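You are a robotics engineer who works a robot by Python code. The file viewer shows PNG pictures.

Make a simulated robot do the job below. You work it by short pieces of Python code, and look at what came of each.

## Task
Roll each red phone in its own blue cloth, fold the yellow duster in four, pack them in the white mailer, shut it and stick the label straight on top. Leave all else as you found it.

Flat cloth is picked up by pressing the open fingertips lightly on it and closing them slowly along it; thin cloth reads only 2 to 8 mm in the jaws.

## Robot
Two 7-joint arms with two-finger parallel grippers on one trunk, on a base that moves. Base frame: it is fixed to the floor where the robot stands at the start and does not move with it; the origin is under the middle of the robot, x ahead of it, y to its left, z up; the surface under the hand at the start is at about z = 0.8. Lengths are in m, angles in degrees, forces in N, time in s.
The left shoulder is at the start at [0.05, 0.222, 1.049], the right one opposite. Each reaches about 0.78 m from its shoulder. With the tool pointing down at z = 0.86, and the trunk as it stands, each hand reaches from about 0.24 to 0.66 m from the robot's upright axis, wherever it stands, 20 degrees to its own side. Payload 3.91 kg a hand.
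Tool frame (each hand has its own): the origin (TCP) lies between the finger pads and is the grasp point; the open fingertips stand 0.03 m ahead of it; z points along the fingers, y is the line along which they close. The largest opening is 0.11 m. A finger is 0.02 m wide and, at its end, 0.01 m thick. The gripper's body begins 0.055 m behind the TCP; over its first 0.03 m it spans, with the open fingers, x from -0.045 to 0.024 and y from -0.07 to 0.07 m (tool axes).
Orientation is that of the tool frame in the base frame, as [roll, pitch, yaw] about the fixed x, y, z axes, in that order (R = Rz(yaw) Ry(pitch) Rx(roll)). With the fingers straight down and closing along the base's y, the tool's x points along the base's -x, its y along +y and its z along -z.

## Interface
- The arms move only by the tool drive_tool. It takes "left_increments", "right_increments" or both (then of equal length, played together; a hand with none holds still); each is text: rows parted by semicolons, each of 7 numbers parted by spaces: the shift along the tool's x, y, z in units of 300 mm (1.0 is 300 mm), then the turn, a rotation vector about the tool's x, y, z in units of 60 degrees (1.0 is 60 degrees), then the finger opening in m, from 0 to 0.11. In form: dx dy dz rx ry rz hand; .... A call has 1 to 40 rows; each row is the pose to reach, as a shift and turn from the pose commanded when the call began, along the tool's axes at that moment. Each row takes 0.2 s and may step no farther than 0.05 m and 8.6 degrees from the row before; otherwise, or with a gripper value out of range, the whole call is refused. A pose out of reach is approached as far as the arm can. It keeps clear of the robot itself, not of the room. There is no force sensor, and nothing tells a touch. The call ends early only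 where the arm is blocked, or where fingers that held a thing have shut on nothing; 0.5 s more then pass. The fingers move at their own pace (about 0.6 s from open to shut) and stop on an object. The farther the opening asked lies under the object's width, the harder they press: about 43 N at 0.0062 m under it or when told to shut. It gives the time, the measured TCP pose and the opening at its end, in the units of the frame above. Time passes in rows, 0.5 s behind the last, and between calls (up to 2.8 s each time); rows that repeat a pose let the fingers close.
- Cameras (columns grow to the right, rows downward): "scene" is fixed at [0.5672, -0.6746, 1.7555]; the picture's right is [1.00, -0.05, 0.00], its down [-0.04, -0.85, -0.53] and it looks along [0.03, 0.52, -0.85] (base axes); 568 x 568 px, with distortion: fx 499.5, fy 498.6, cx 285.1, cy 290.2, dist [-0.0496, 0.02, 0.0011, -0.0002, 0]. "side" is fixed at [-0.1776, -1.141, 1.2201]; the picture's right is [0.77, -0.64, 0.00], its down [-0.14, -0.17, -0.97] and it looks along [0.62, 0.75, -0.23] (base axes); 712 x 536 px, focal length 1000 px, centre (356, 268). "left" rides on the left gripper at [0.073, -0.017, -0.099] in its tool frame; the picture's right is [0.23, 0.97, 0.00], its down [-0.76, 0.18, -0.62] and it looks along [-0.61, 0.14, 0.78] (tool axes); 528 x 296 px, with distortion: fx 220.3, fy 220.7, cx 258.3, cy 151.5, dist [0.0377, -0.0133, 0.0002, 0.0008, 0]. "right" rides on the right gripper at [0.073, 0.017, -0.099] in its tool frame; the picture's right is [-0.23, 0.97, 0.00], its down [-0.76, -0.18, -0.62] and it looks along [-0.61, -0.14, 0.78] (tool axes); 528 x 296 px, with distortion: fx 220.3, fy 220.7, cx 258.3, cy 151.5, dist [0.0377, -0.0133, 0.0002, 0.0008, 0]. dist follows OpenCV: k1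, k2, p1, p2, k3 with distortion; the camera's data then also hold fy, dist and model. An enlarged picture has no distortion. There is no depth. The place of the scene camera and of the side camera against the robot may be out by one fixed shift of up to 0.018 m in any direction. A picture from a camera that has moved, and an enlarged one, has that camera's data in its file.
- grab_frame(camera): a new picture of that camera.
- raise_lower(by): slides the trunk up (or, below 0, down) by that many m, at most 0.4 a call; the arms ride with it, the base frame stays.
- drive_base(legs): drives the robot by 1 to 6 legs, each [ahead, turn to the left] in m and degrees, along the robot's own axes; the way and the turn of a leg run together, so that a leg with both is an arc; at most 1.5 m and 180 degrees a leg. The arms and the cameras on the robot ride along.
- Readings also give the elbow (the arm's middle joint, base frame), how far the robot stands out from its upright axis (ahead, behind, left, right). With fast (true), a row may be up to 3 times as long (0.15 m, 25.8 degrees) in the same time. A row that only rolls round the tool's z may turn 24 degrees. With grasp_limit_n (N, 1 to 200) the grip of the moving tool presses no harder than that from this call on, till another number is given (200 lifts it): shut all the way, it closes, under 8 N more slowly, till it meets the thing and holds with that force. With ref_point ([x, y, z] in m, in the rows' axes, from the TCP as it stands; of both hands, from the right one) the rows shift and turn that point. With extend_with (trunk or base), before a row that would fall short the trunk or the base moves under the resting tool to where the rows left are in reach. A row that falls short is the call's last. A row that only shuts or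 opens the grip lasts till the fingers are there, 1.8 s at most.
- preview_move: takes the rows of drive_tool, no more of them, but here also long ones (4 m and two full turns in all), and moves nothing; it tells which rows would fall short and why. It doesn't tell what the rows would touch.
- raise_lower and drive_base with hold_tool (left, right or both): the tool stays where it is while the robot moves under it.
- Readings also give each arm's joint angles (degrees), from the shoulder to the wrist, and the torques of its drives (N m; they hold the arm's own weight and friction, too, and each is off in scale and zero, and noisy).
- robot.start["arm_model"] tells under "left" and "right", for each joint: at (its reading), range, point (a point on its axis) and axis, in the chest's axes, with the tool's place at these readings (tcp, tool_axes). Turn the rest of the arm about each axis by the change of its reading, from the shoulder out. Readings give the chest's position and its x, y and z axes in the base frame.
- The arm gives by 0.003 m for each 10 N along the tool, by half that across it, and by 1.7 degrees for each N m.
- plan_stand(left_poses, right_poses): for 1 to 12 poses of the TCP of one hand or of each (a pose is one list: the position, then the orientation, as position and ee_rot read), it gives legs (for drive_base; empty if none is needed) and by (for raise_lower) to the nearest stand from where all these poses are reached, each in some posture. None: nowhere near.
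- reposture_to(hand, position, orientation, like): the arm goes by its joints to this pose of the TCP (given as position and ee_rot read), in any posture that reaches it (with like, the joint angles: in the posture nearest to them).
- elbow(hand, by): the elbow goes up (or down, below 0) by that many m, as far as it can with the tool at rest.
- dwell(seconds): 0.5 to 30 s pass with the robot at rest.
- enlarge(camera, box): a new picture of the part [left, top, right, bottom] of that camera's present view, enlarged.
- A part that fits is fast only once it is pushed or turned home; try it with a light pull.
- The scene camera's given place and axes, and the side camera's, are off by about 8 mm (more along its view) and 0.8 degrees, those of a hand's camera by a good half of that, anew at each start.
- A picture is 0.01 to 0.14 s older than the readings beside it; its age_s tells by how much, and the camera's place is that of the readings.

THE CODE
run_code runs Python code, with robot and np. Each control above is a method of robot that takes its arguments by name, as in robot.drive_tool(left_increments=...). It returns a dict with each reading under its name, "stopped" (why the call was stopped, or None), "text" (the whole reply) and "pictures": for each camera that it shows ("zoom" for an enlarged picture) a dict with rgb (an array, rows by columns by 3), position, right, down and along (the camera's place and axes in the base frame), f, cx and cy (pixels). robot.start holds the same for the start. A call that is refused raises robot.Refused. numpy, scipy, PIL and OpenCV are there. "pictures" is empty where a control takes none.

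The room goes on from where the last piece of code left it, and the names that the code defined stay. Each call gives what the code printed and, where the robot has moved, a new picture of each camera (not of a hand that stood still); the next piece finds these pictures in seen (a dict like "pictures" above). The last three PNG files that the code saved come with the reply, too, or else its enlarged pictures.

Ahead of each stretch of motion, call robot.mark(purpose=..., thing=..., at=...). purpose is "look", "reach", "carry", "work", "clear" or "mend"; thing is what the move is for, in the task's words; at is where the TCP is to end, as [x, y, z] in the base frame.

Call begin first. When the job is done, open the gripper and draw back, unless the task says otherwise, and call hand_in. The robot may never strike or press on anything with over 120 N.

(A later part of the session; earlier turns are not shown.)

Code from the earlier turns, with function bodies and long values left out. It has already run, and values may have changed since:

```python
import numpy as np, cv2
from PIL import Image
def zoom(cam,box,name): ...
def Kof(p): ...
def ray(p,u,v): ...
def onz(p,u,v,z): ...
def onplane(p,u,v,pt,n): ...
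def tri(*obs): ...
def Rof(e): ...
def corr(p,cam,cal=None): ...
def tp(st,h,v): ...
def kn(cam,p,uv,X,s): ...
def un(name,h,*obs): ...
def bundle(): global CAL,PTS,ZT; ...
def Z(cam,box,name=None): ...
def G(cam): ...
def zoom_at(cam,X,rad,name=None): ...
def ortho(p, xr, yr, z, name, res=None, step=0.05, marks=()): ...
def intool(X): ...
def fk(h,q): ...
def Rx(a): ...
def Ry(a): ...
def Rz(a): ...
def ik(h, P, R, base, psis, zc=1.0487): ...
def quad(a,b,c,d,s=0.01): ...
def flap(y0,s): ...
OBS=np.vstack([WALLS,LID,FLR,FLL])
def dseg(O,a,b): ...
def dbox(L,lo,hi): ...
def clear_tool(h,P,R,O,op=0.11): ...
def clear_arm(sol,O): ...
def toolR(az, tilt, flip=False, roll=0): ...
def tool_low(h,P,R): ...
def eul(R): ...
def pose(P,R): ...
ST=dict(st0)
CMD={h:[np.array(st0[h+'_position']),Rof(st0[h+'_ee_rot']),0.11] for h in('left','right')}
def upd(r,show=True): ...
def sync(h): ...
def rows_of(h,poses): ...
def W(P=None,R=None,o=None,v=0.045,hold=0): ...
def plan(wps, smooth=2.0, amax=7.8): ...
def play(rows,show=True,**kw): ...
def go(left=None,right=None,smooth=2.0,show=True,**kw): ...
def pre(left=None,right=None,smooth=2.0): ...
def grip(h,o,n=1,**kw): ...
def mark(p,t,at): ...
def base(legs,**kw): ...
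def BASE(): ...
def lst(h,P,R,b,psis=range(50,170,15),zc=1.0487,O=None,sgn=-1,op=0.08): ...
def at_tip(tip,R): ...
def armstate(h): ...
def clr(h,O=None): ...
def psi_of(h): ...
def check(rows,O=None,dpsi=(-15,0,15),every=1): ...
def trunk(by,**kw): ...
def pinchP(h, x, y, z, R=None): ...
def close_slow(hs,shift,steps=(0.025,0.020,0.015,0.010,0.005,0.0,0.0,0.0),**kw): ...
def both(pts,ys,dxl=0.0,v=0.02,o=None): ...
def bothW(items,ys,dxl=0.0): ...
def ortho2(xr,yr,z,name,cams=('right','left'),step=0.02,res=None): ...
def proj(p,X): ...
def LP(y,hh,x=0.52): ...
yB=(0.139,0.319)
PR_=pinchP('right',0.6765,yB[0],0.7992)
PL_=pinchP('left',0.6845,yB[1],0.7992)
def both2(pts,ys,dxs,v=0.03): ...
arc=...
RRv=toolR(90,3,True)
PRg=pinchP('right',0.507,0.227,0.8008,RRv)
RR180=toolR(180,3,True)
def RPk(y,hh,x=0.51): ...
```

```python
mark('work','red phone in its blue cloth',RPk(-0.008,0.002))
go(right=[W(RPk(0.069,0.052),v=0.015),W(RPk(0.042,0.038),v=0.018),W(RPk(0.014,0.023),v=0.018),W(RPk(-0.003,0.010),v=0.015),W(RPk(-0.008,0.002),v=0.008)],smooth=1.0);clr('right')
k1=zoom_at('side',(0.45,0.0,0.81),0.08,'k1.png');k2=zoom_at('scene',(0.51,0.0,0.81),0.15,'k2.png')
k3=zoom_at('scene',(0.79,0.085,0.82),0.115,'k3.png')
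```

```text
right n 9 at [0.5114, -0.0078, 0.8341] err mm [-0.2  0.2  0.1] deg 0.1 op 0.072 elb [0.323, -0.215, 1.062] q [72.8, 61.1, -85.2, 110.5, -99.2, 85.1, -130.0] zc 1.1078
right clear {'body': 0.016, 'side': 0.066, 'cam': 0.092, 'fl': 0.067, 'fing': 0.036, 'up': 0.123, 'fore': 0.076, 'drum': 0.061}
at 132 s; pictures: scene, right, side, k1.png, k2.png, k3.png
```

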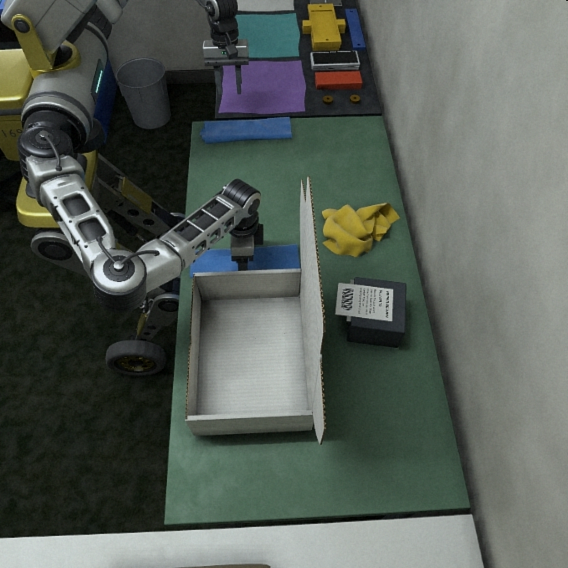

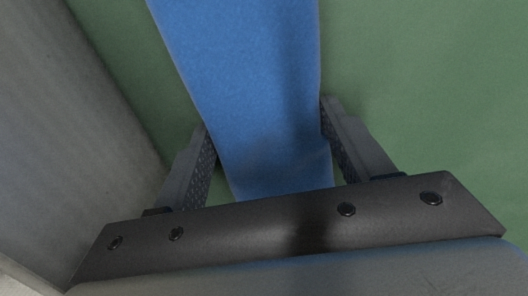

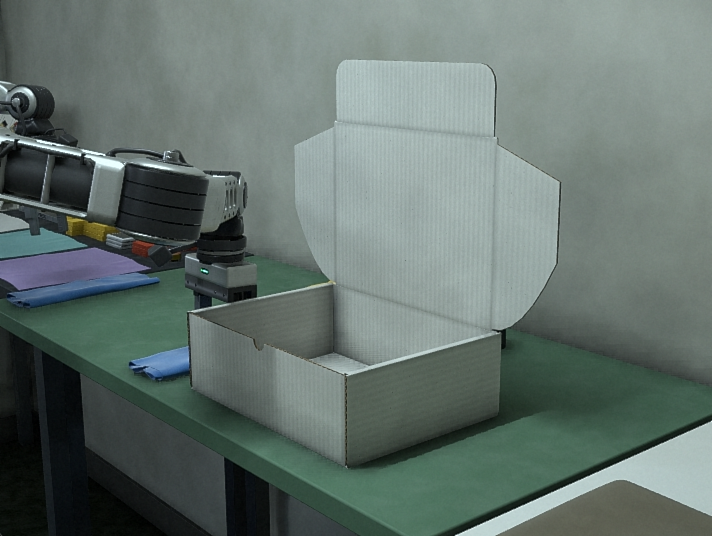

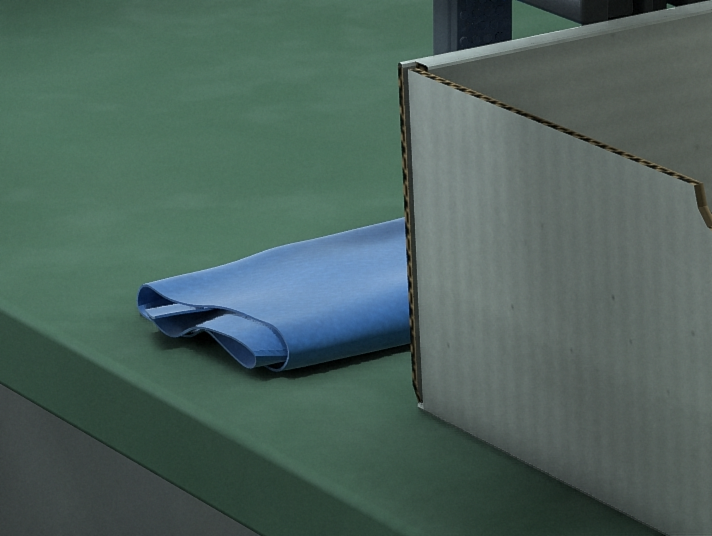

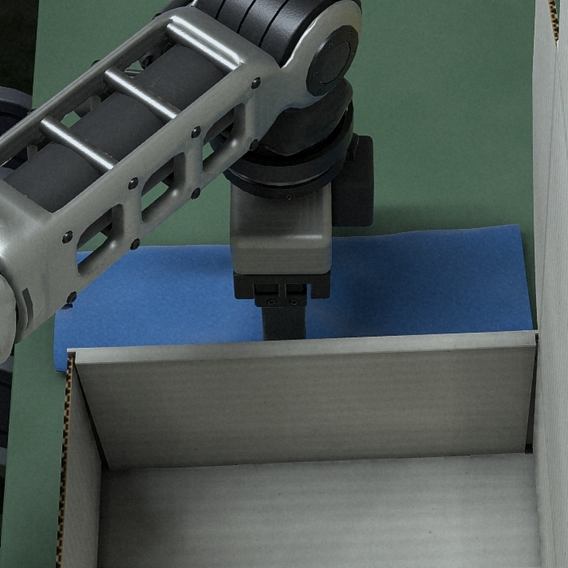

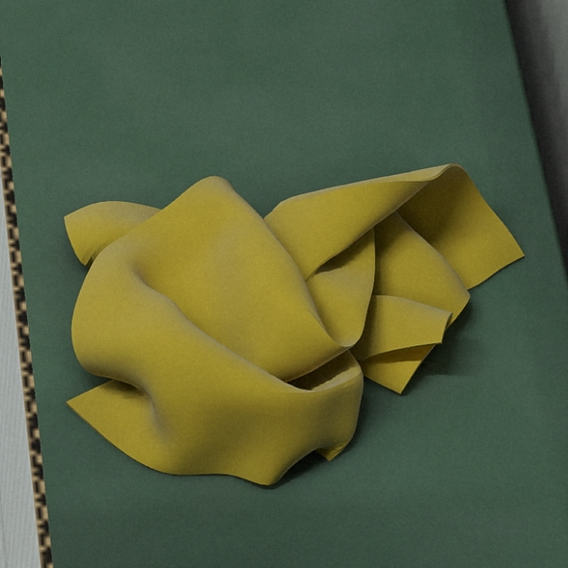

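```python
for n,uv in dict(C1=(67,403),e1=(110,380),e2=(170,473),C2=(524,257),C3=(402,393),C5=(64,217)).items(): print(n,onz(k3,*uv,0.803))
for az in(-25,-10,0):
  for tilt in(25,35,45):
    R=toolR(az,tilt,True);P=pinchP('right',0.718,0.04,0.7995,R)
    ct=clear_tool('right',P,R,OBS,0.04)
    for s in ik('right',P,R,BASE(),[70],ST['chest position'][2]):
        if s[1][5]>0:
            cc={**ct,**clear_arm(s,OBS)};k=min(cc,key=cc.get);print(az,tilt,k,round(cc[k],3),s[1].round(0))
```

```text
C1 [0.6969 0.043  0.803 ]
e1 [0.7154 0.0538 0.803 ]
e2 [0.7352 0.0064 0.803 ]
C2 [0.8947 0.1107 0.803 ]
C3 [0.8334 0.0421 0.803 ]
C5 [0.7037 0.1408 0.803 ]
-25 25 fore 0.032 [  64.   31.  -68.   78. -137.   83.   68.]
-25 35 up 0.023 [  60.   33.  -68.   86. -149.   82.   75.]
-25 45 up 0.012 [  56.   34.  -70.   91. -162.   81.   81.]
-10 25 drum 0.011 [  62.   35.  -66.   81. -133.   77.   53.]
-10 35 up 0.026 [  57.   38.  -65.   89. -145.   73.   60.]
-10 45 fore 0.02 [  52.   40.  -65.   95. -159.   70.   67.]
0 25 drum -0.006 [  61.   37.  -65.   82. -130.   74.   41.]
0 35 drum 0.01 [  56.   41.  -63.   90. -140.   68.   48.]
0 45 fore 0.02 [  50.   43.  -62.   96. -154.   61.   55.]
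at 132 s; pictures: none, as the robot has not moved
```

```python
RC=toolR(-18,30,True);PC=pinchP('right',0.716,0.040,0.7995,RC)
P0=CMD['right'][0]
w=[W(o=0.094,hold=2),W(P0+[0,0.005,0.045],v=0.02),W((0.52,0.07,0.91),toolR(110,5,True),0.07),W((0.57,0.12,0.91),toolR(30,15,True),0.05),W(PC+[-0.035,0.035,0.055],RC,0.036),W(PC+[-0.012,0.004,0.03],v=0.03)]
rows=plan({'right':w},1.5);check(rows,dpsi=(0,),every=3)
mark('reach','yellow duster',PC)
play(rows,grasp_limit_n=200);clr('right')
k1=zoom_at('right',(0.72,0.04,0.805),0.05,'k1.png');k2=zoom_at('scene',(0.72,0.04,0.81),0.07,'k2.png')
```

```text
r 0 [ 0.512 -0.008  0.834] body 0.016 low 0.088  | drum 0.060 [  73.   61.  -85.  111.  -99.   85. -130.]
r 3 [ 0.512 -0.005  0.857] body 0.020 low 0.110  | drum 0.060 [  77.   62.  -86.  112.  -96.   87. -129.]
r 6 [0.513 0.012 0.885] fing 0.046 low 0.138  | drum 0.057 [  83.   60.  -88.  112.  -92.   89. -113.]
r 9 [0.516 0.035 0.895] side 0.063 low 0.148  | drum 0.058 [ 85.  57. -89. 112. -89.  88. -87.]
r 12 [0.519 0.059 0.905] side 0.072 low 0.158  | drum 0.065 [ 87.  54. -89. 112. -88.  87. -62.]
r 15 [0.528 0.078 0.91 ] body 0.073 low 0.161  | drum 0.070 [ 88.  52. -89. 112. -88.  84. -38.]
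r 18 [0.542 0.092 0.91 ] body 0.062 low 0.158  | drum 0.073 [ 88.  51. -89. 112. -91.  80. -14.]
r 21 [0.556 0.106 0.91 ] body 0.068 low 0.156  | drum 0.082 [ 88.  49. -89. 112. -96.  78.  11.]
r 24 [0.572 0.118 0.909] body 0.075 low 0.155  | drum 0.093 [  87.   46.  -90.  111. -102.   77.   37.]
r 27 [0.613 0.102 0.899] body 0.050 low 0.138  | drum 0.085 [  85.   43.  -90.  107. -113.   77.   58.]
r 30 [0.657 0.083 0.888] body 0.039 low 0.123  | drum 0.080 [  83.   39.  -91.   99. -124.   79.   78.]
r 33 [0.69  0.049 0.86 ] body 0.017 low 0.095  | drum 0.041 [  79.   39.  -90.   90. -128.   74.   76.]
right n 34 at [0.6897, 0.0482, 0.8605] err mm [-0.  -0.4  0. ] deg 0.1 op 0.0372 elb [0.402, -0.132, 1.033] q [71.2, 38.3, -78.8, 89.9, -133.1, 79.0, 71.7] zc 1.1087
right clear {'body': 0.017, 'side': 0.082, 'cam': 0.044, 'fl': 0.044, 'fing': 0.074, 'up': 0.071, 'fore': 0.049, 'drum': 0.041}
at 139 s; pictures: scene, right, side, k1.png, k2.png
```

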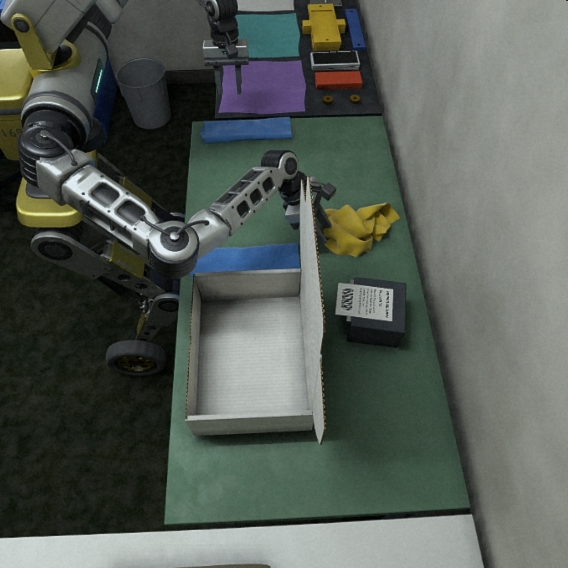

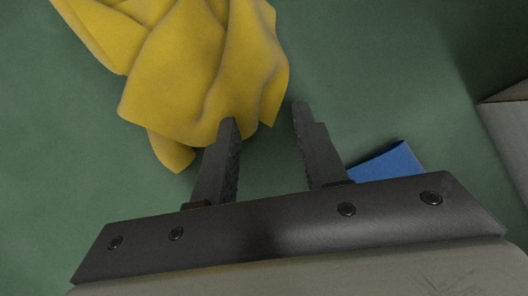

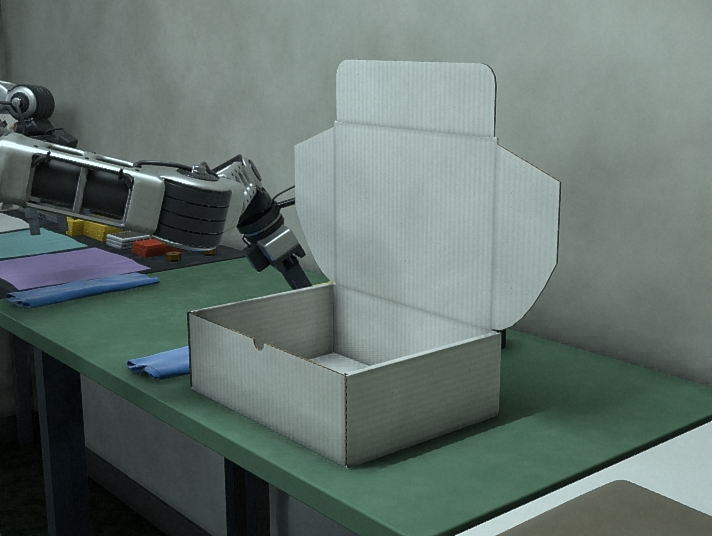

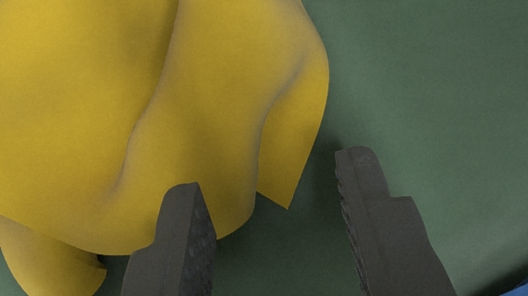

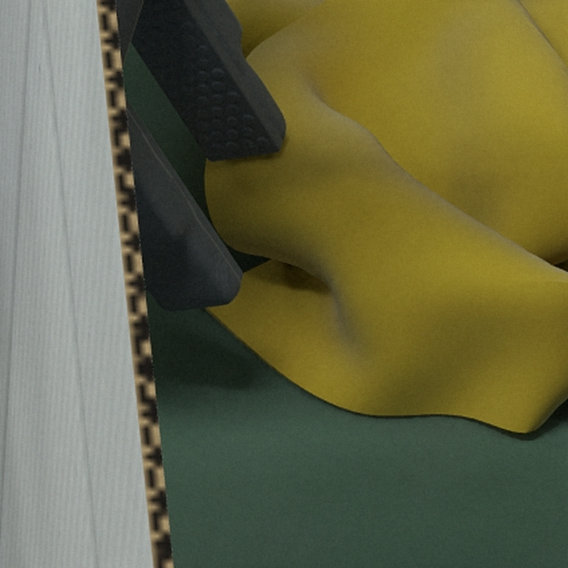

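```python
print(tri((k3,67,403),(k1,288,209)))
print([onz(k1,*uv,0.803) for uv in[(257,192),(328,80),(310,160)]])
print('bulge',[onz(k1,*uv,z) for uv in[(252,212),(258,170)] for z in(0.815,0.825)])
a=ortho(k1,(0.67,0.77),(-0.01,0.09),0.803,None,step=0.01,res=0.0002);b=ortho(k3,(0.67,0.77),(-0.01,0.09),0.803,None,step=0.01,res=0.0002)
Image.fromarray(np.hstack([a,b])).save('o1.png')
```

```text
(array([0.6978, 0.0438, 0.8017]), [0.0007, 0.0007])
[array([0.7089, 0.05  , 0.803 ]), array([0.7291, 0.0115, 0.803 ]), array([0.7093, 0.0291, 0.803 ])]
bulge [array([0.7036, 0.0533, 0.815 ]), array([0.7035, 0.052 , 0.825 ]), array([0.7143, 0.045 , 0.815 ]), array([0.7135, 0.0442, 0.825 ])]
at 139 s; pictures: o1.png
```

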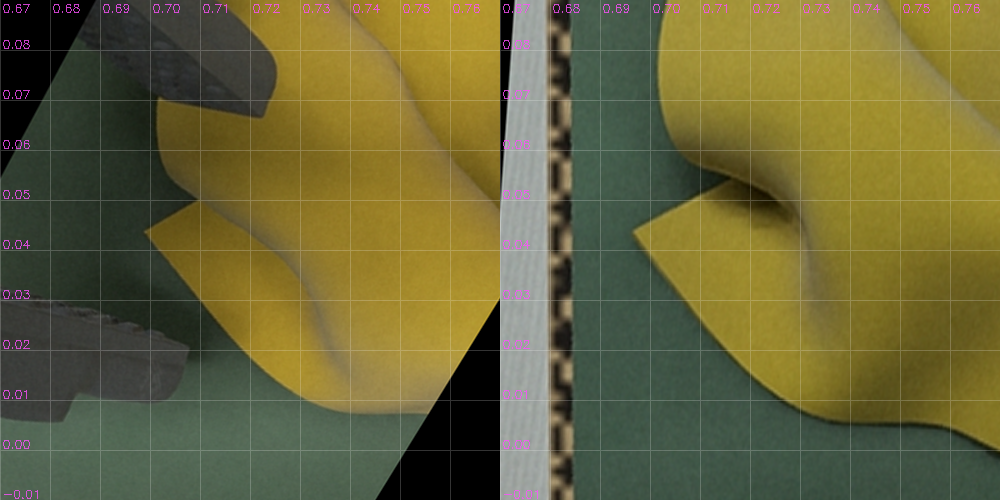

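```python
RC=toolR(-22,30,True);nn=np.array([np.sin(np.radians(22)),np.cos(np.radians(22)),0]);ff=np.array([nn[1],-nn[0],0])
cC=np.array([0.7165,0.034,0]);PC=pinchP('right',*(cC+0.0087*ff)[:2],0.7992,RC)
w=[W(PC-0.012*nn-0.012*ff+[0,0,0.014],RC,0.026,v=0.015),W(PC-0.012*nn-0.004*ff+[0,0,0.005],v=0.008),W(PC+[0,0,0.0045],v=0.007),W(PC,v=0.003)]
rows=plan({'right':w},1.0);check(rows,dpsi=(0,),every=2)
```

```text
r 0 [0.691 0.044 0.856] body 0.017 low 0.091  | drum 0.037 [  71.   39.  -79.   89. -133.   79.   72.]
r 2 [0.698 0.029 0.84 ] body 0.015 low 0.075  | drum 0.024 [  69.   38.  -78.   86. -135.   77.   73.]
r 4 [0.707 0.032 0.835] body 0.023 low 0.070  | drum 0.025 [  69.   37.  -79.   83. -135.   76.   72.]
r 6 [0.711 0.036 0.832] body 0.030 low 0.066  | drum 0.029 [  69.   35.  -79.   81. -135.   75.   72.]
at 139 s; pictures: none, as the robot has not moved
```

```python
mark('reach','yellow duster',PC)
play(rows,grasp_limit_n=30)
k1=zoom_at('right',(0.72,0.035,0.805),0.05,'k1.png')
close_slow(['right'],(0,0,0),steps=(0.021,0.016,0.011,0.006,0.0,0.0,0.0))
k2=zoom_at('right',(0.72,0.035,0.805),0.05,'k2.png');k3=zoom_at('scene',(0.72,0.04,0.81),0.06,'k3.png')
```

```text
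right n 8 at [0.7106, 0.0364, 0.8334] err mm [-0.1  0.   3.2] deg 0.2 op 0.0248 elb [0.407, -0.119, 1.022] q [69.3, 35.3, -79.1, 81.3, -135.0, 75.3, 72.1] zc 1.1088
right n 7 at [0.7111, 0.0373, 0.8334] err mm [0.4 0.9 3.2] deg 0.3 op 0.0 elb [0.408, -0.118, 1.022] q [69.3, 35.1, -79.0, 80.9, -134.7, 75.3, 71.9] zc 1.1087
at 143 s; pictures: scene, right, side, k1.png, k2.png, k3.png
```

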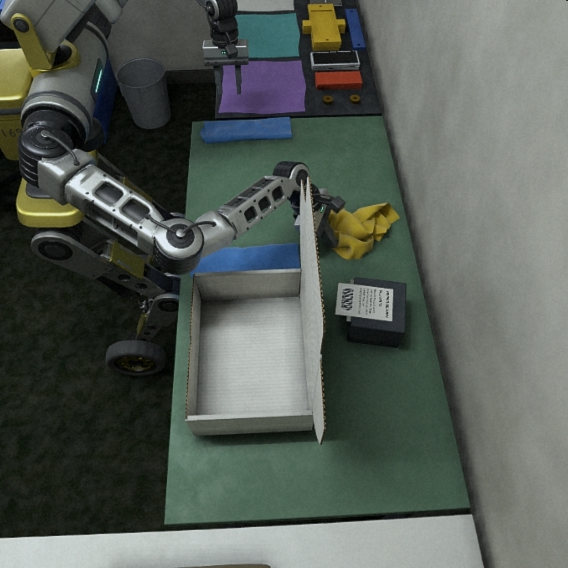

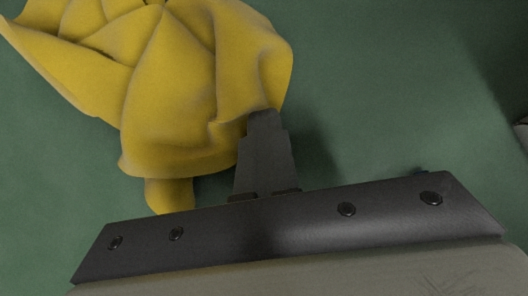

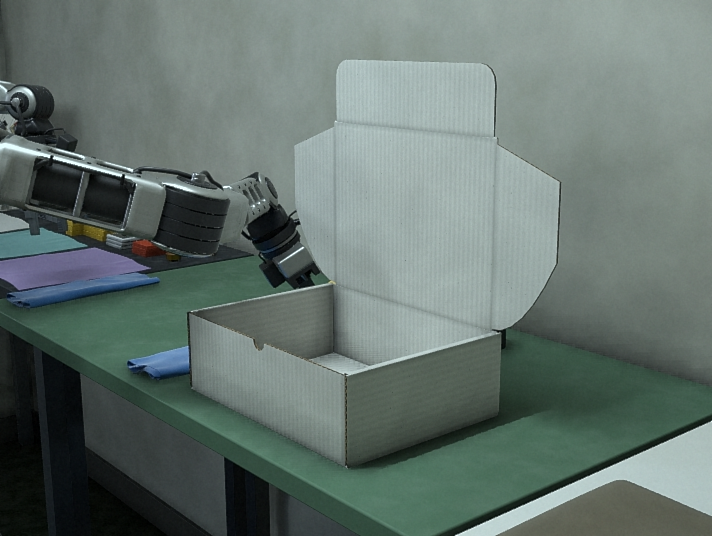

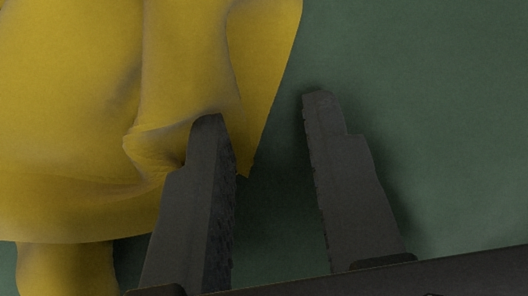

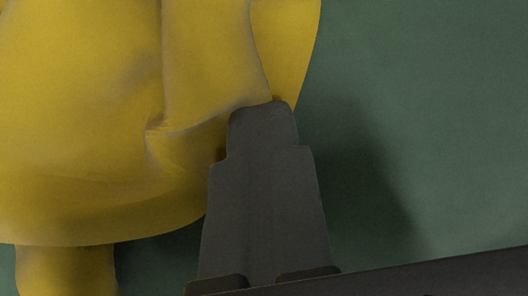

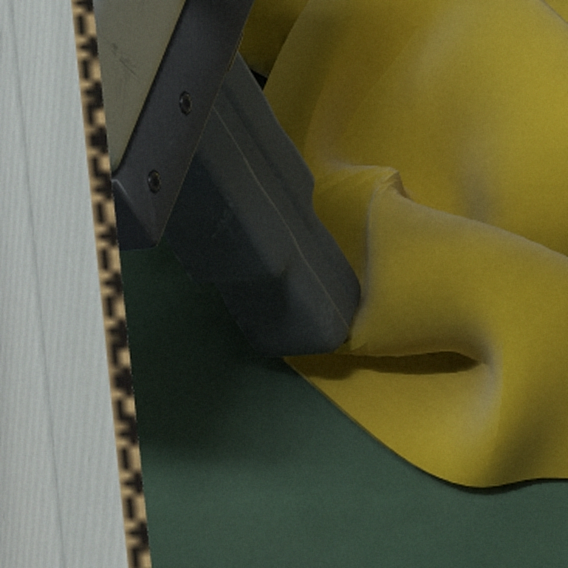

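```python
mark('mend','yellow duster',PC)
go(right=[W(PC+[0,0,0.010],v=0.008),W(PC+[-0.002,0.002,0.024],o=0.05,v=0.008,hold=2)],smooth=1.0,grasp_limit_n=200);clr('right')
k1=zoom_at('right',(0.72,0.035,0.805),0.05,'k1.png');k3=zoom_at('scene',(0.72,0.04,0.81),0.06,'k3.png')
a=ortho(k1,(0.67,0.77),(-0.01,0.09),0.803,None,step=0.01,res=0.0002);b=ortho(k3,(0.67,0.77),(-0.01,0.09),0.803,None,step=0.01,res=0.0002)
Image.fromarray(np.hstack([a,b])).save('o1.png')
```

```text
right n 5 at [0.7081, 0.0382, 0.8539] err mm [-0.6 -0.2 -0.3] deg 0.3 op 0.05 elb [0.408, -0.122, 1.03] q [70.9, 36.0, -78.0, 83.5, -133.5, 78.0, 71.7] zc 1.1087
right clear {'body': 0.02, 'side': 0.076, 'cam': 0.054, 'fl': 0.038, 'fing': 0.072, 'up': 0.067, 'fore': 0.034, 'drum': 0.031}
at 144 s; pictures: scene, right, side, k1.png, k3.png, o1.png
```

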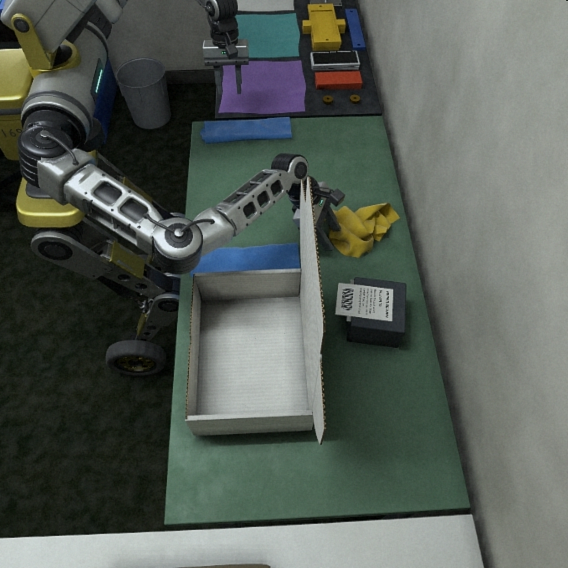

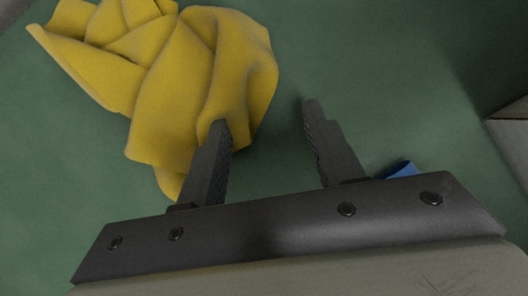

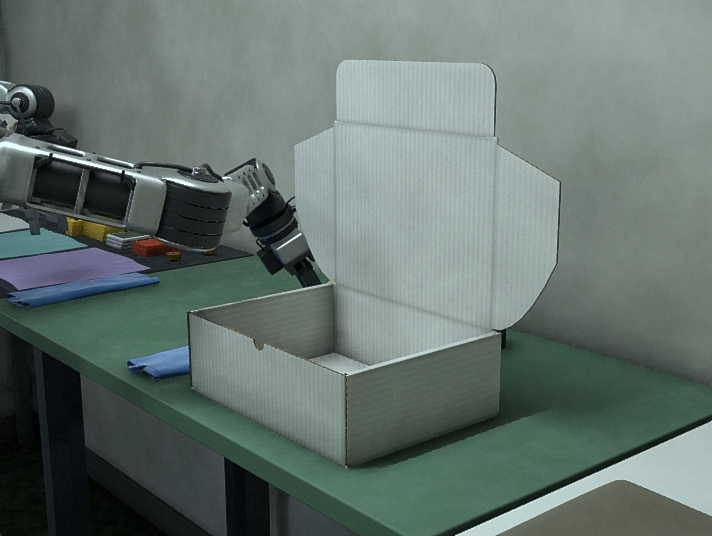

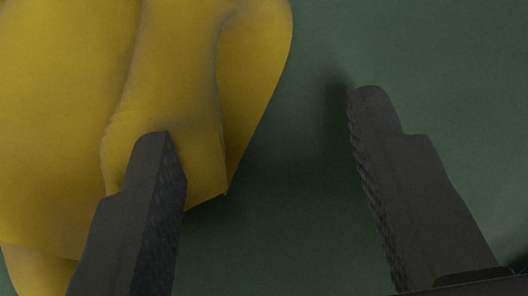

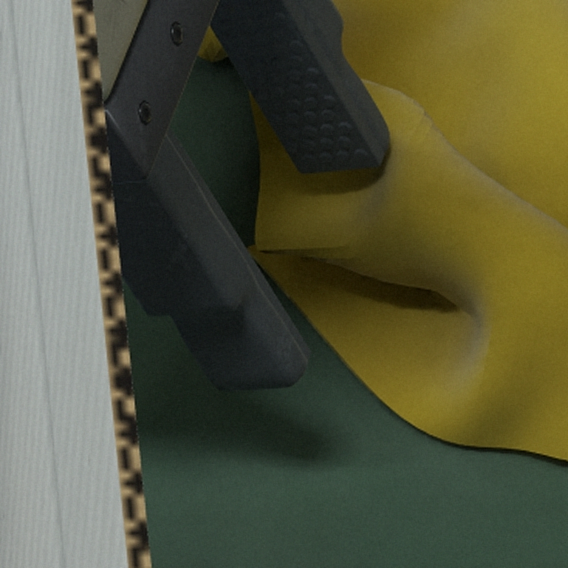

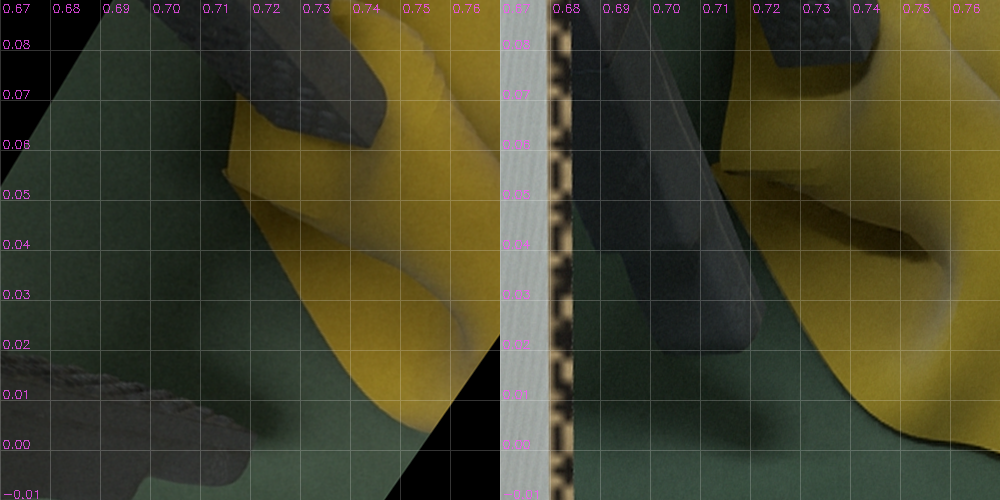

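```python
PC=pinchP('right',0.752,0.074,0.806,RC)
w=[W(PC+[-0.012,-0.005,0.028],o=0.062,v=0.02),W(PC,v=0.012)]
rows=plan({'right':w},1.0);check(rows,dpsi=(0,),every=2)
mark('reach','yellow duster',PC)
play(rows)
close_slow(['right'],(0,0,0),steps=(0.05,0.036,0.022,0.010,0.0,0.0,0.0),grasp_limit_n=25)
k2=zoom_at('right',(0.75,0.07,0.815),0.06,'k2.png')
```

```text
r 0 [0.712 0.046 0.856] body 0.027 low 0.091  | fore 0.036 [  72.   35.  -78.   82. -133.   79.   72.]
r 2 [0.727 0.074 0.862] body 0.053 low 0.096  | fore 0.046 [  74.   29.  -80.   77. -133.   79.   72.]
r 4 [0.736 0.079 0.842] body 0.069 low 0.076  | fore 0.046 [  72.   26.  -80.   72. -134.   76.   72.]
right n 6 at [0.7378, 0.0797, 0.8376] err mm [-0.3  0.1  0.6] deg 0.2 op 0.062 elb [0.432, -0.074, 1.026] q [72.2, 25.5, -80.5, 70.6, -134.0, 75.1, 71.3] zc 1.1081
right n 7 at [0.7377, 0.0797, 0.8375] err mm [-0.4  0.1  0.5] deg 0.2 op 0.0032 elb [0.432, -0.073, 1.026] q [72.1, 25.4, -80.5, 70.6, -134.3, 75.3, 71.7] zc 1.1081
at 149 s; pictures: scene, right, side, k2.png
```

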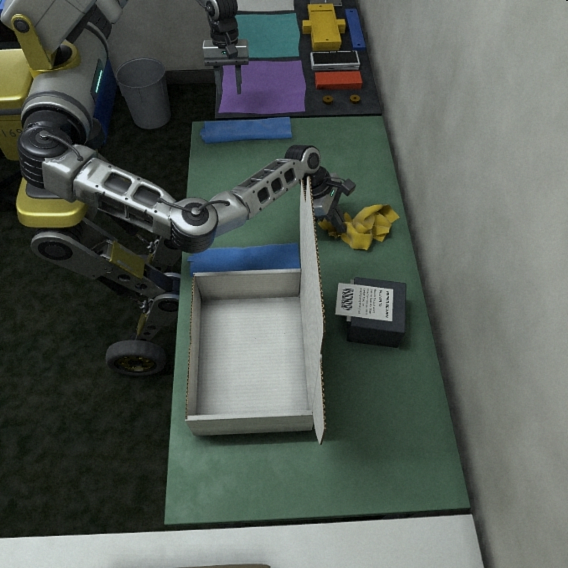

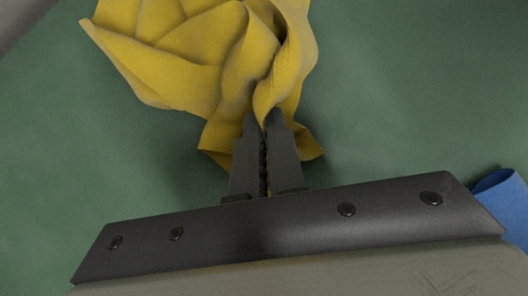

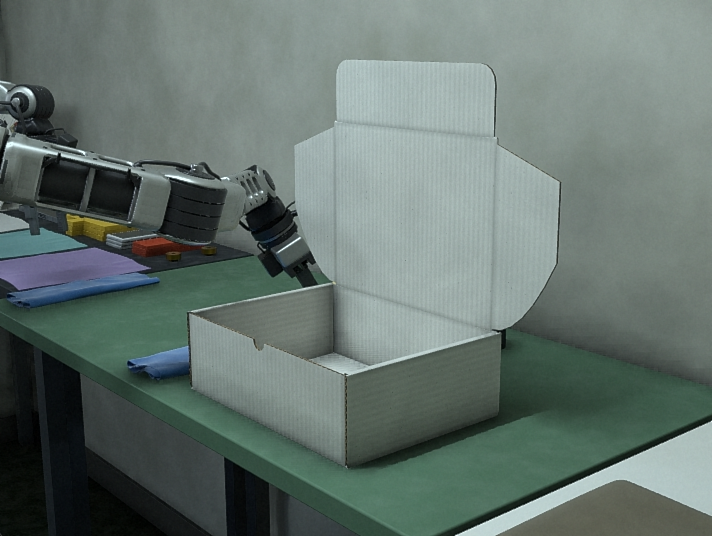

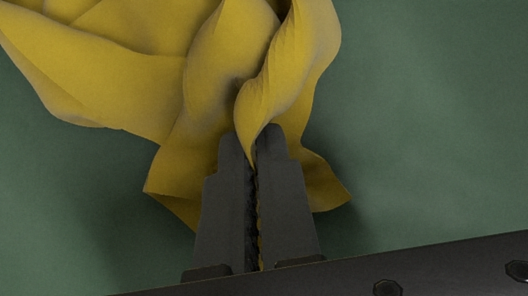

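```python
RH=toolR(45,70,True);PH=at_tip((0.57,0.23,1.19),RH)
w=[W(PC+[-0.005,0.06,0.04],v=0.03),W((0.68,0.20,0.98),toolR(5,40,True),v=0.04),W(PH,RH,v=0.04)]
rows=pre(right=w);check(rows,dpsi=(0,),every=3)
mark('carry','yellow duster',PH)
play(rows)
k1=zoom_at('side',(0.57,0.23,1.02),0.22,'k1.png');k2=zoom_at('scene',(0.57,0.23,1.0),0.2,'k2.png')
```

```text
rows 15 every row is in reach
r 0 [0.738 0.086 0.841] body 0.076 low 0.076  | fore 0.050 [  73.   25.  -81.   71. -134.   76.   72.]
r 3 [0.725 0.146 0.891] body 0.104 low 0.124  | fore 0.083 [  78.   20.  -81.   76. -132.   82.   74.]
r 6 [0.684 0.193 0.972] body 0.130 low 0.193  | fore 0.110 [  83.   25.  -78.   95. -132.   82.   67.]
r 9 [0.628 0.204 1.068] body 0.133 low 0.269  | up 0.143 [  88.   36.  -72.  115. -127.   75.   59.]
r 12 [0.569 0.209 1.168] body 0.168 low 0.346  | up 0.179 [  96.   46.  -66.  124. -115.   61.   49.]
right n 15 at [0.5494, 0.2101, 1.2007] err mm [-0.7  0.   0.4] deg 0.1 op 0.0028 elb [0.385, -0.167, 1.128] q [92.4, 46.3, -56.5, 125.2, -110.7, 61.4, 41.4] zc 1.1079
at 153 s; pictures: scene, right, side, k1.png, k2.png
```

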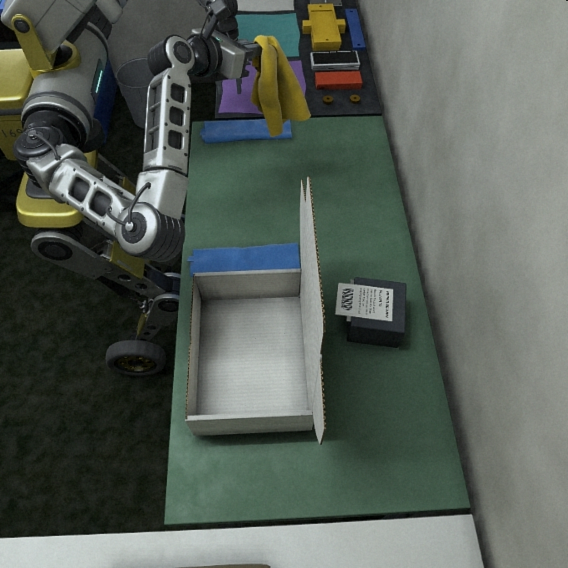

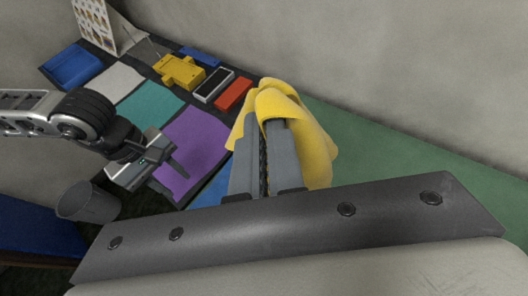

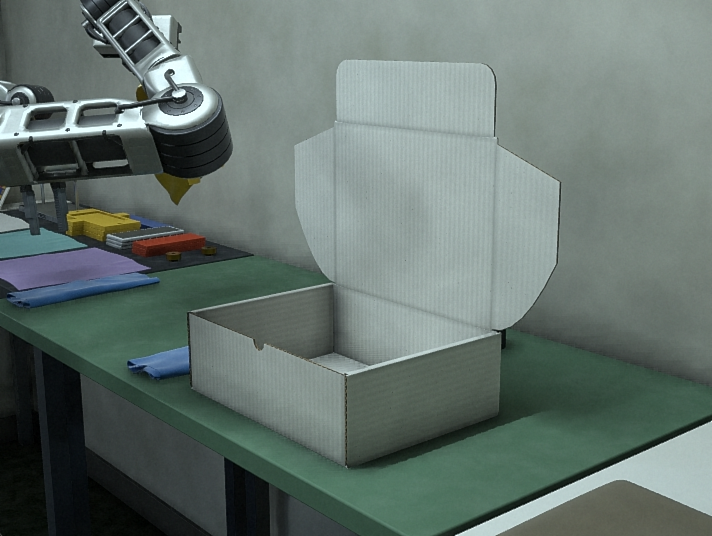

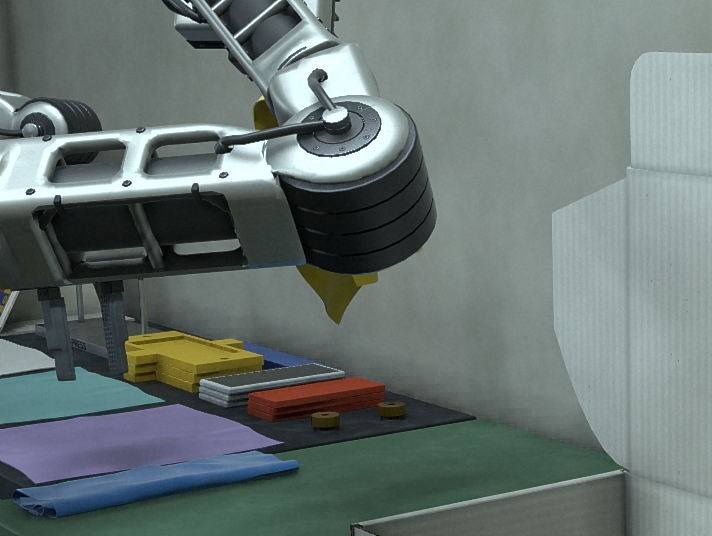

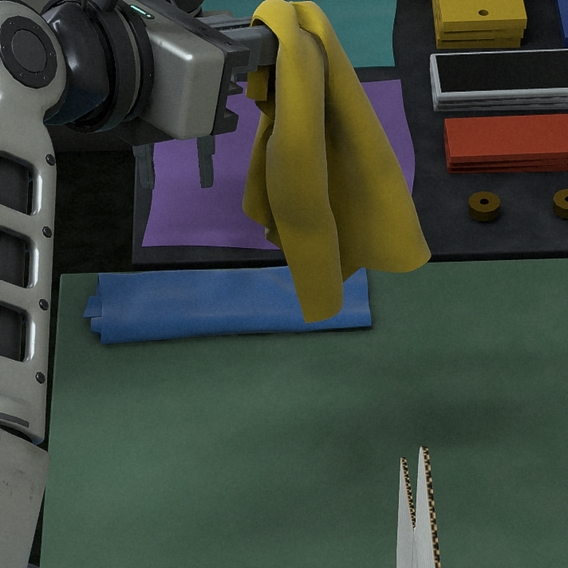

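```python
def epi(pa,uv,pb,name=None,ts=None,img=None):
    o,r=ray(pa,*uv);ts=np.linspace(0.05,2.2,431) if ts is None else ts
    X=o+ts[:,None]*r;U=proj(pb,X);im=pb['rgb'].copy() if img is None else img
    H,Wd=im.shape[:2];k=0
    for (u,v),x in zip(U,X):
        if 0<=u<Wd and 0<=v<H:
            cv2.circle(im,(int(u),int(v)),1,(255,0,0),-1)
            if k%6==0: cv2.putText(im,'%.2f,%.2f,%.2f'%tuple(x),(int(u)+4,int(v)),0,0.35,(255,255,255),1)
            k+=1
    if name: Image.fromarray(im).save(name)
    return im
k1=zoom_at('side',(0.59,0.24,0.99),0.07,'k1.png');k2=zoom_at('scene',(0.59,0.24,1.05),0.13)
uv=proj(k1,[onplane(G('side'),177,205,[0,0.25,0],np.array([0,1.,0]))])[0];print(uv)
epi(k1,uv,k2,'k2.png')
k3=Z('right',[180,50,380,210],'k3.png')
```

```text
[364.7751 342.7487]
at 155 s; pictures: k1.png, k2.png, k3.png
```

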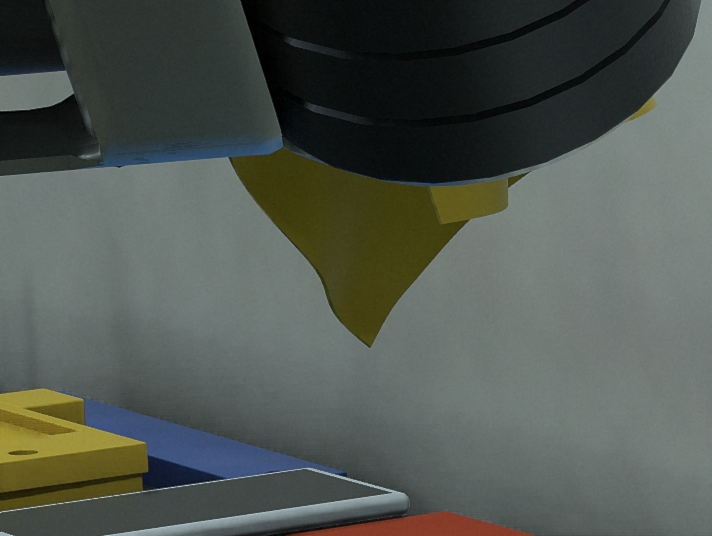

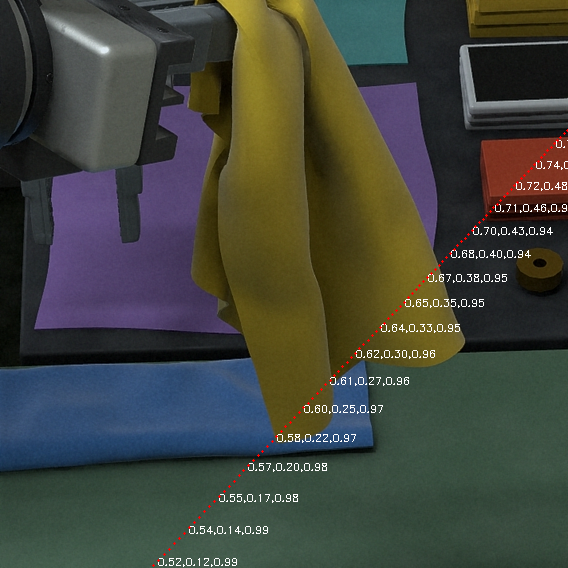

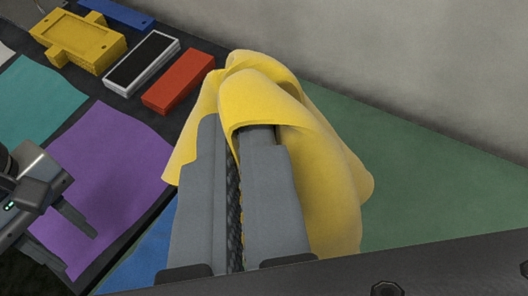

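```python
zc=ST['chest position'][2]
for az,tl in((-55,80),(-65,80),(-65,88),(-75,85)):
    R=toolR(az,tl,True)
    for d in(0.10,0.0):
        P=at_tip(np.array([0.60,0.245,0.98])-d*R[:,2],R)
        print(az,tl,d,[(x[0],x[1].round(0),x[2].round(2)) for x in ik('left',P,R,BASE(),[60,90],zc) if x[1][5]>0])
print(psi_of('left'))
```

```text
-55 80 0.1 [(60, array([  22.,   54.,  -29.,  134., -116.,   31.,   -1.]), array([0.25, 0.71, 0.94]))]
-55 80 0.0 [(60, array([  43.,   41.,  -54.,  120., -136.,   28.,   16.]), array([0.33, 0.66, 0.94]))]
-65 80 0.1 [(60, array([ 27.,  53., -29., 123., -81.,  35., -34.]), array([0.26, 0.71, 0.95])), (90, array([ 72.,  69., -84., 123., -33.,  12., -71.]), array([0.28, 0.75, 1.07]))]
-65 80 0.0 [(60, array([  45.,   41.,  -52.,  113., -100.,   27.,  -19.]), array([0.34, 0.66, 0.95])), (90, array([ 78.,  48., -93., 113., -97.,   2.,  -5.]), array([0.37, 0.69, 1.06]))]
-65 88 0.1 [(60, array([ 19.,  52., -28., 120., -66.,  28., -55.]), array([0.24, 0.71, 0.93])), (90, array([  61.,   67.,  -81.,  120.,   13.,   14., -123.]), array([0.28, 0.75, 1.05]))]
-65 88 0.0 [(60, array([ 41.,  41., -52., 111., -84.,  18., -38.]), array([0.33, 0.66, 0.94]))]
-75 85 0.1 [(60, array([ 31.,  50., -33., 108., -54.,  43., -63.]), array([0.28, 0.7 , 0.95])), (90, array([ 69.,  64., -83., 108.,  -8.,  30., -99.]), array([0.3 , 0.74, 1.06]))]
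-75 85 0.0 [(60, array([ 45.,  39., -52., 103., -63.,  32., -56.]), array([0.34, 0.66, 0.95])), (90, array([  75.,   47.,  -92.,  103.,    1.,   18., -106.]), array([0.37, 0.68, 1.05]))]
101.33432867462736
at 155 s; pictures: none, as the robot has not moved
```

```python
RH=toolR(20,68,True);PH=at_tip((0.575,0.225,1.20),RH)
RLa=toolR(-84,80,True);PLa=at_tip((0.585,0.365,0.99),RLa)
rows=pre(right=[W(PH,RH)],left=[W(PLa,RLa,0.05)])
mark('reach','yellow duster',PLa)
play(rows)
k1=zoom_at('side',(0.59,0.24,1.02),0.12,'k1.png');k2=zoom_at('scene',(0.59,0.24,1.05),0.13,'k2.png');k3=Z('left',[130,0,400,150],'k3.png')
```

```text
rows 12 every row is in reach
left n 12 at [0.5824, 0.3944, 0.9959] err mm [0.5 0.  0.7] deg 0.2 op 0.0504 elb [0.321, 0.73, 1.077] q [79.1, 60.7, -90.4, 96.3, -11.3, 47.7, -93.6] zc 1.1076
right n 12 at [0.5487, 0.2156, 1.2117] err mm [-0.2  0.1  0.5] deg 0.2 op 0.0028 elb [0.418, -0.111, 1.176] q [103.2, 33.2, -63.1, 125.7, -126.0, 89.4, 68.4] zc 1.1076
at 159 s; pictures: scene, right, left, side, k1.png, k2.png, k3.png
```

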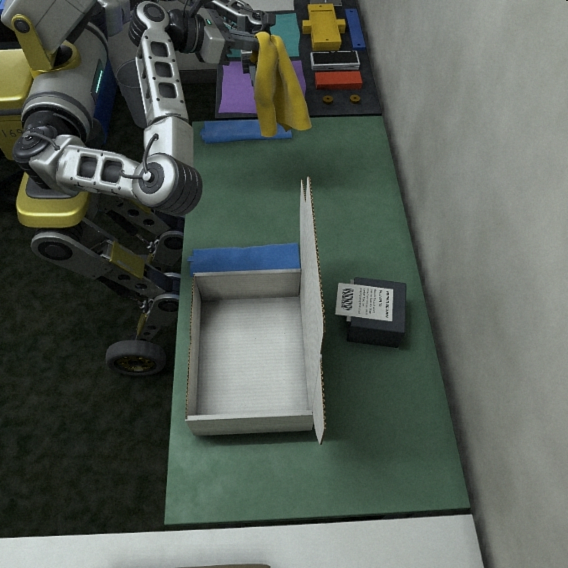

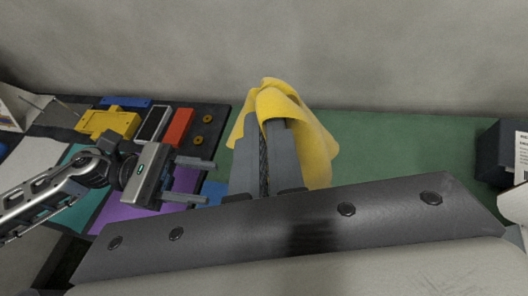

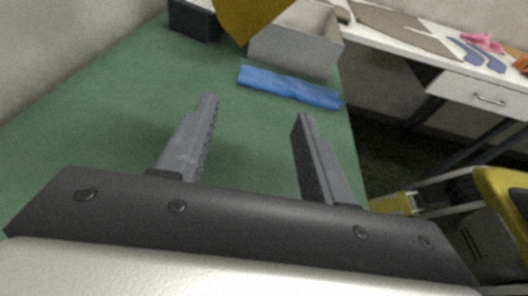

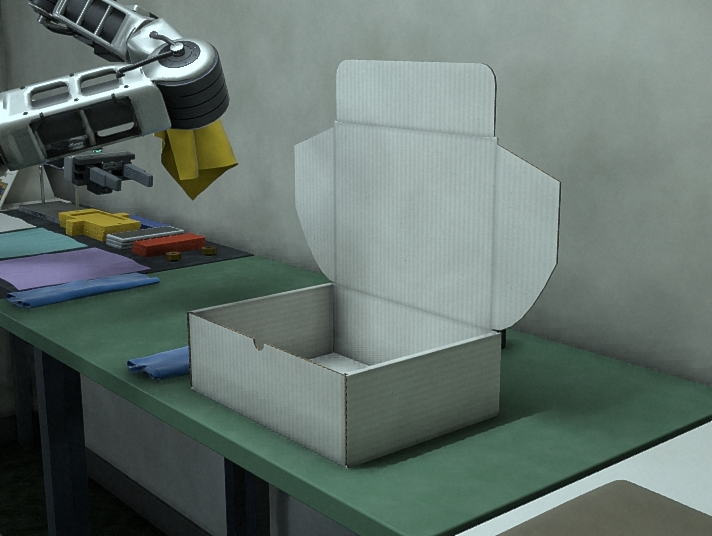

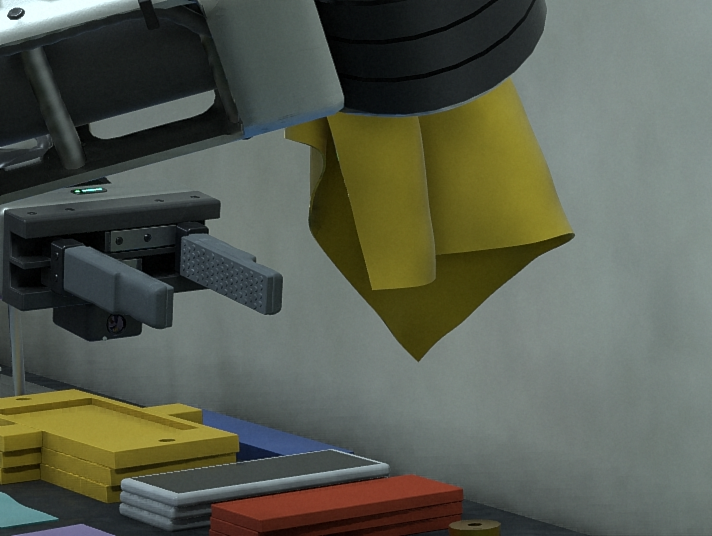

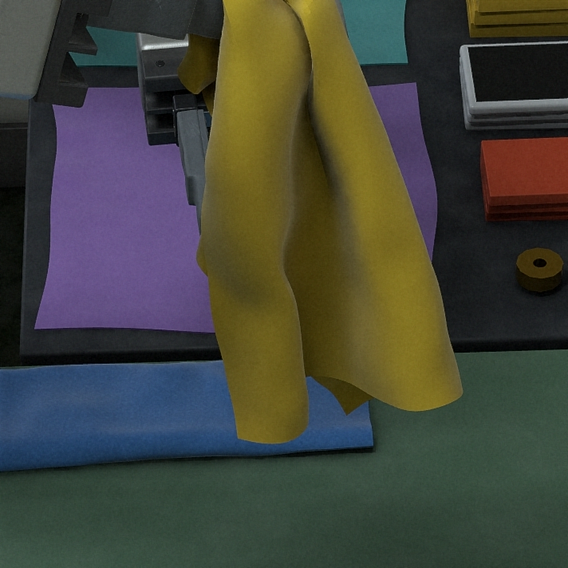

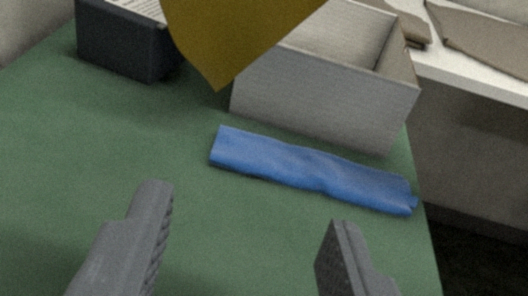

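```python
A,e=tri((k1,418,361),(k2,347,415),(k3,217,91));print('A',A,e)
print('B',tri((k1,372,290),(k2,238,438)),'fold',tri((k1,575,235),(k2,462,394)))
def edge_dir(*obs):
    N=[]
    for p,a,b in obs:
        n=np.cross(ray(p,*a)[1],ray(p,*b)[1]);N.append(n/np.linalg.norm(n))
    d=np.linalg.svd(np.array(N))[2][-1];return d*np.sign(d[2])
d1=edge_dir((k1,(418,361),(467,314)),(k2,(347,415),(367,398)),(k3,(217,91),(178,43)))
d2=edge_dir((k1,(418,361),(372,300)),(k2,(347,415),(328,383)),(k3,(217,91),(275,43)))
n=np.cross(d1,d2);n/=np.linalg.norm(n);print(d1,d2,np.degrees(np.arccos(d1@d2)),n,'sheet az',np.degrees(np.arctan2(*(d1-d2)[[1,0]])))
```

```text
A [0.6189 0.24   0.9748] [0.0006, 0.0004, 0.0002]
B (array([0.5635, 0.177 , 1.0187]), [0.0022, 0.0022]) fold (array([0.6695, 0.1828, 1.0342]), [0.0006, 0.0006])
[0.7808 0.0729 0.6205] [-0.5001  0.3202  0.8046] 82.40946438268766 [-0.1412 -0.9469  0.289 ] sheet az -10.923539428981213
at 159 s; pictures: none, as the robot has not moved
```

```python
RH=toolR(102,66,True);PH=at_tip((0.59,0.20,1.235),RH)
RLa=toolR(-95,108,True);PLa=at_tip((0.592,0.36,0.975),RLa)
rows=pre(right=[W(PH,RH)],left=[W(PLa,RLa,0.05)]);check(rows,dpsi=(0,),every=4)
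mark('reach','yellow duster',PLa)
play(rows);clr('right')
k1=zoom_at('side',(0.58,0.24,1.05),0.12,'k1.png');k2=zoom_at('scene',(0.58,0.24,1.07),0.13,'k2.png');k3=Z('left',[130,0,400,150],'k3.png')
```

```text
rows 13 every row is in reach
l 0 [0.582 0.394 0.995] fing 0.379 low 0.149  | drum 0.551 [ 79.  61. -90.  96. -11.  48. -94.]
l 4 [0.586 0.392 0.985] fing 0.376 low 0.126  | drum 0.554 [  72.   56.  -88.   89.   -0.   56. -106.]
l 8 [0.591 0.39  0.974] fing 0.370 low 0.103  | drum 0.550 [  67.   50.  -88.   80.    8.   67. -114.]
l 12 [0.594 0.388 0.966] fing 0.366 low 0.087  | drum 0.544 [  65.   45.  -88.   72.   13.   76. -118.]
r 0 [0.55  0.214 1.212] body 0.222 low 0.386  | up 0.168 [ 104.   35.  -63.  126. -124.   87.   67.]
r 4 [0.566 0.2   1.224] body 0.193 low 0.400  | fore 0.201 [110.  51. -74. 116. -92.  50.  29.]
r 8 [0.583 0.185 1.237] fl 0.149 low 0.414  | drum 0.125 [113.  48. -82.  92. -38.  56. -35.]
r 12 [0.596 0.173 1.247] fl 0.127 low 0.425  | fore 0.093 [112.  36. -84.  66. -22.  82. -59.]
left n 13 at [0.5942, 0.3895, 0.9665] err mm [-0.3  1.1  0.8] deg 0.3 op 0.0504 elb [0.359, 0.678, 1.002] q [61.0, 45.0, -81.7, 71.9, 9.1, 75.4, -114.7] zc 1.1083
right n 13 at [0.5949, 0.1729, 1.2473] err mm [-0.8 -0.3  0.1] deg 0.3 op 0.0026 elb [0.437, -0.089, 1.131] q [91.6, 27.6, -42.6, 65.9, -52.1, 94.1, -43.6] zc 1.1083
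right clear {'body': 0.188, 'side': 0.16, 'cam': 0.247, 'fl': 0.126, 'fing': 0.223, 'up': 0.144, 'fore': 0.079, 'drum': 0.109}
at 162 s; pictures: scene, right, left, side, k1.png, k2.png, k3.png
```

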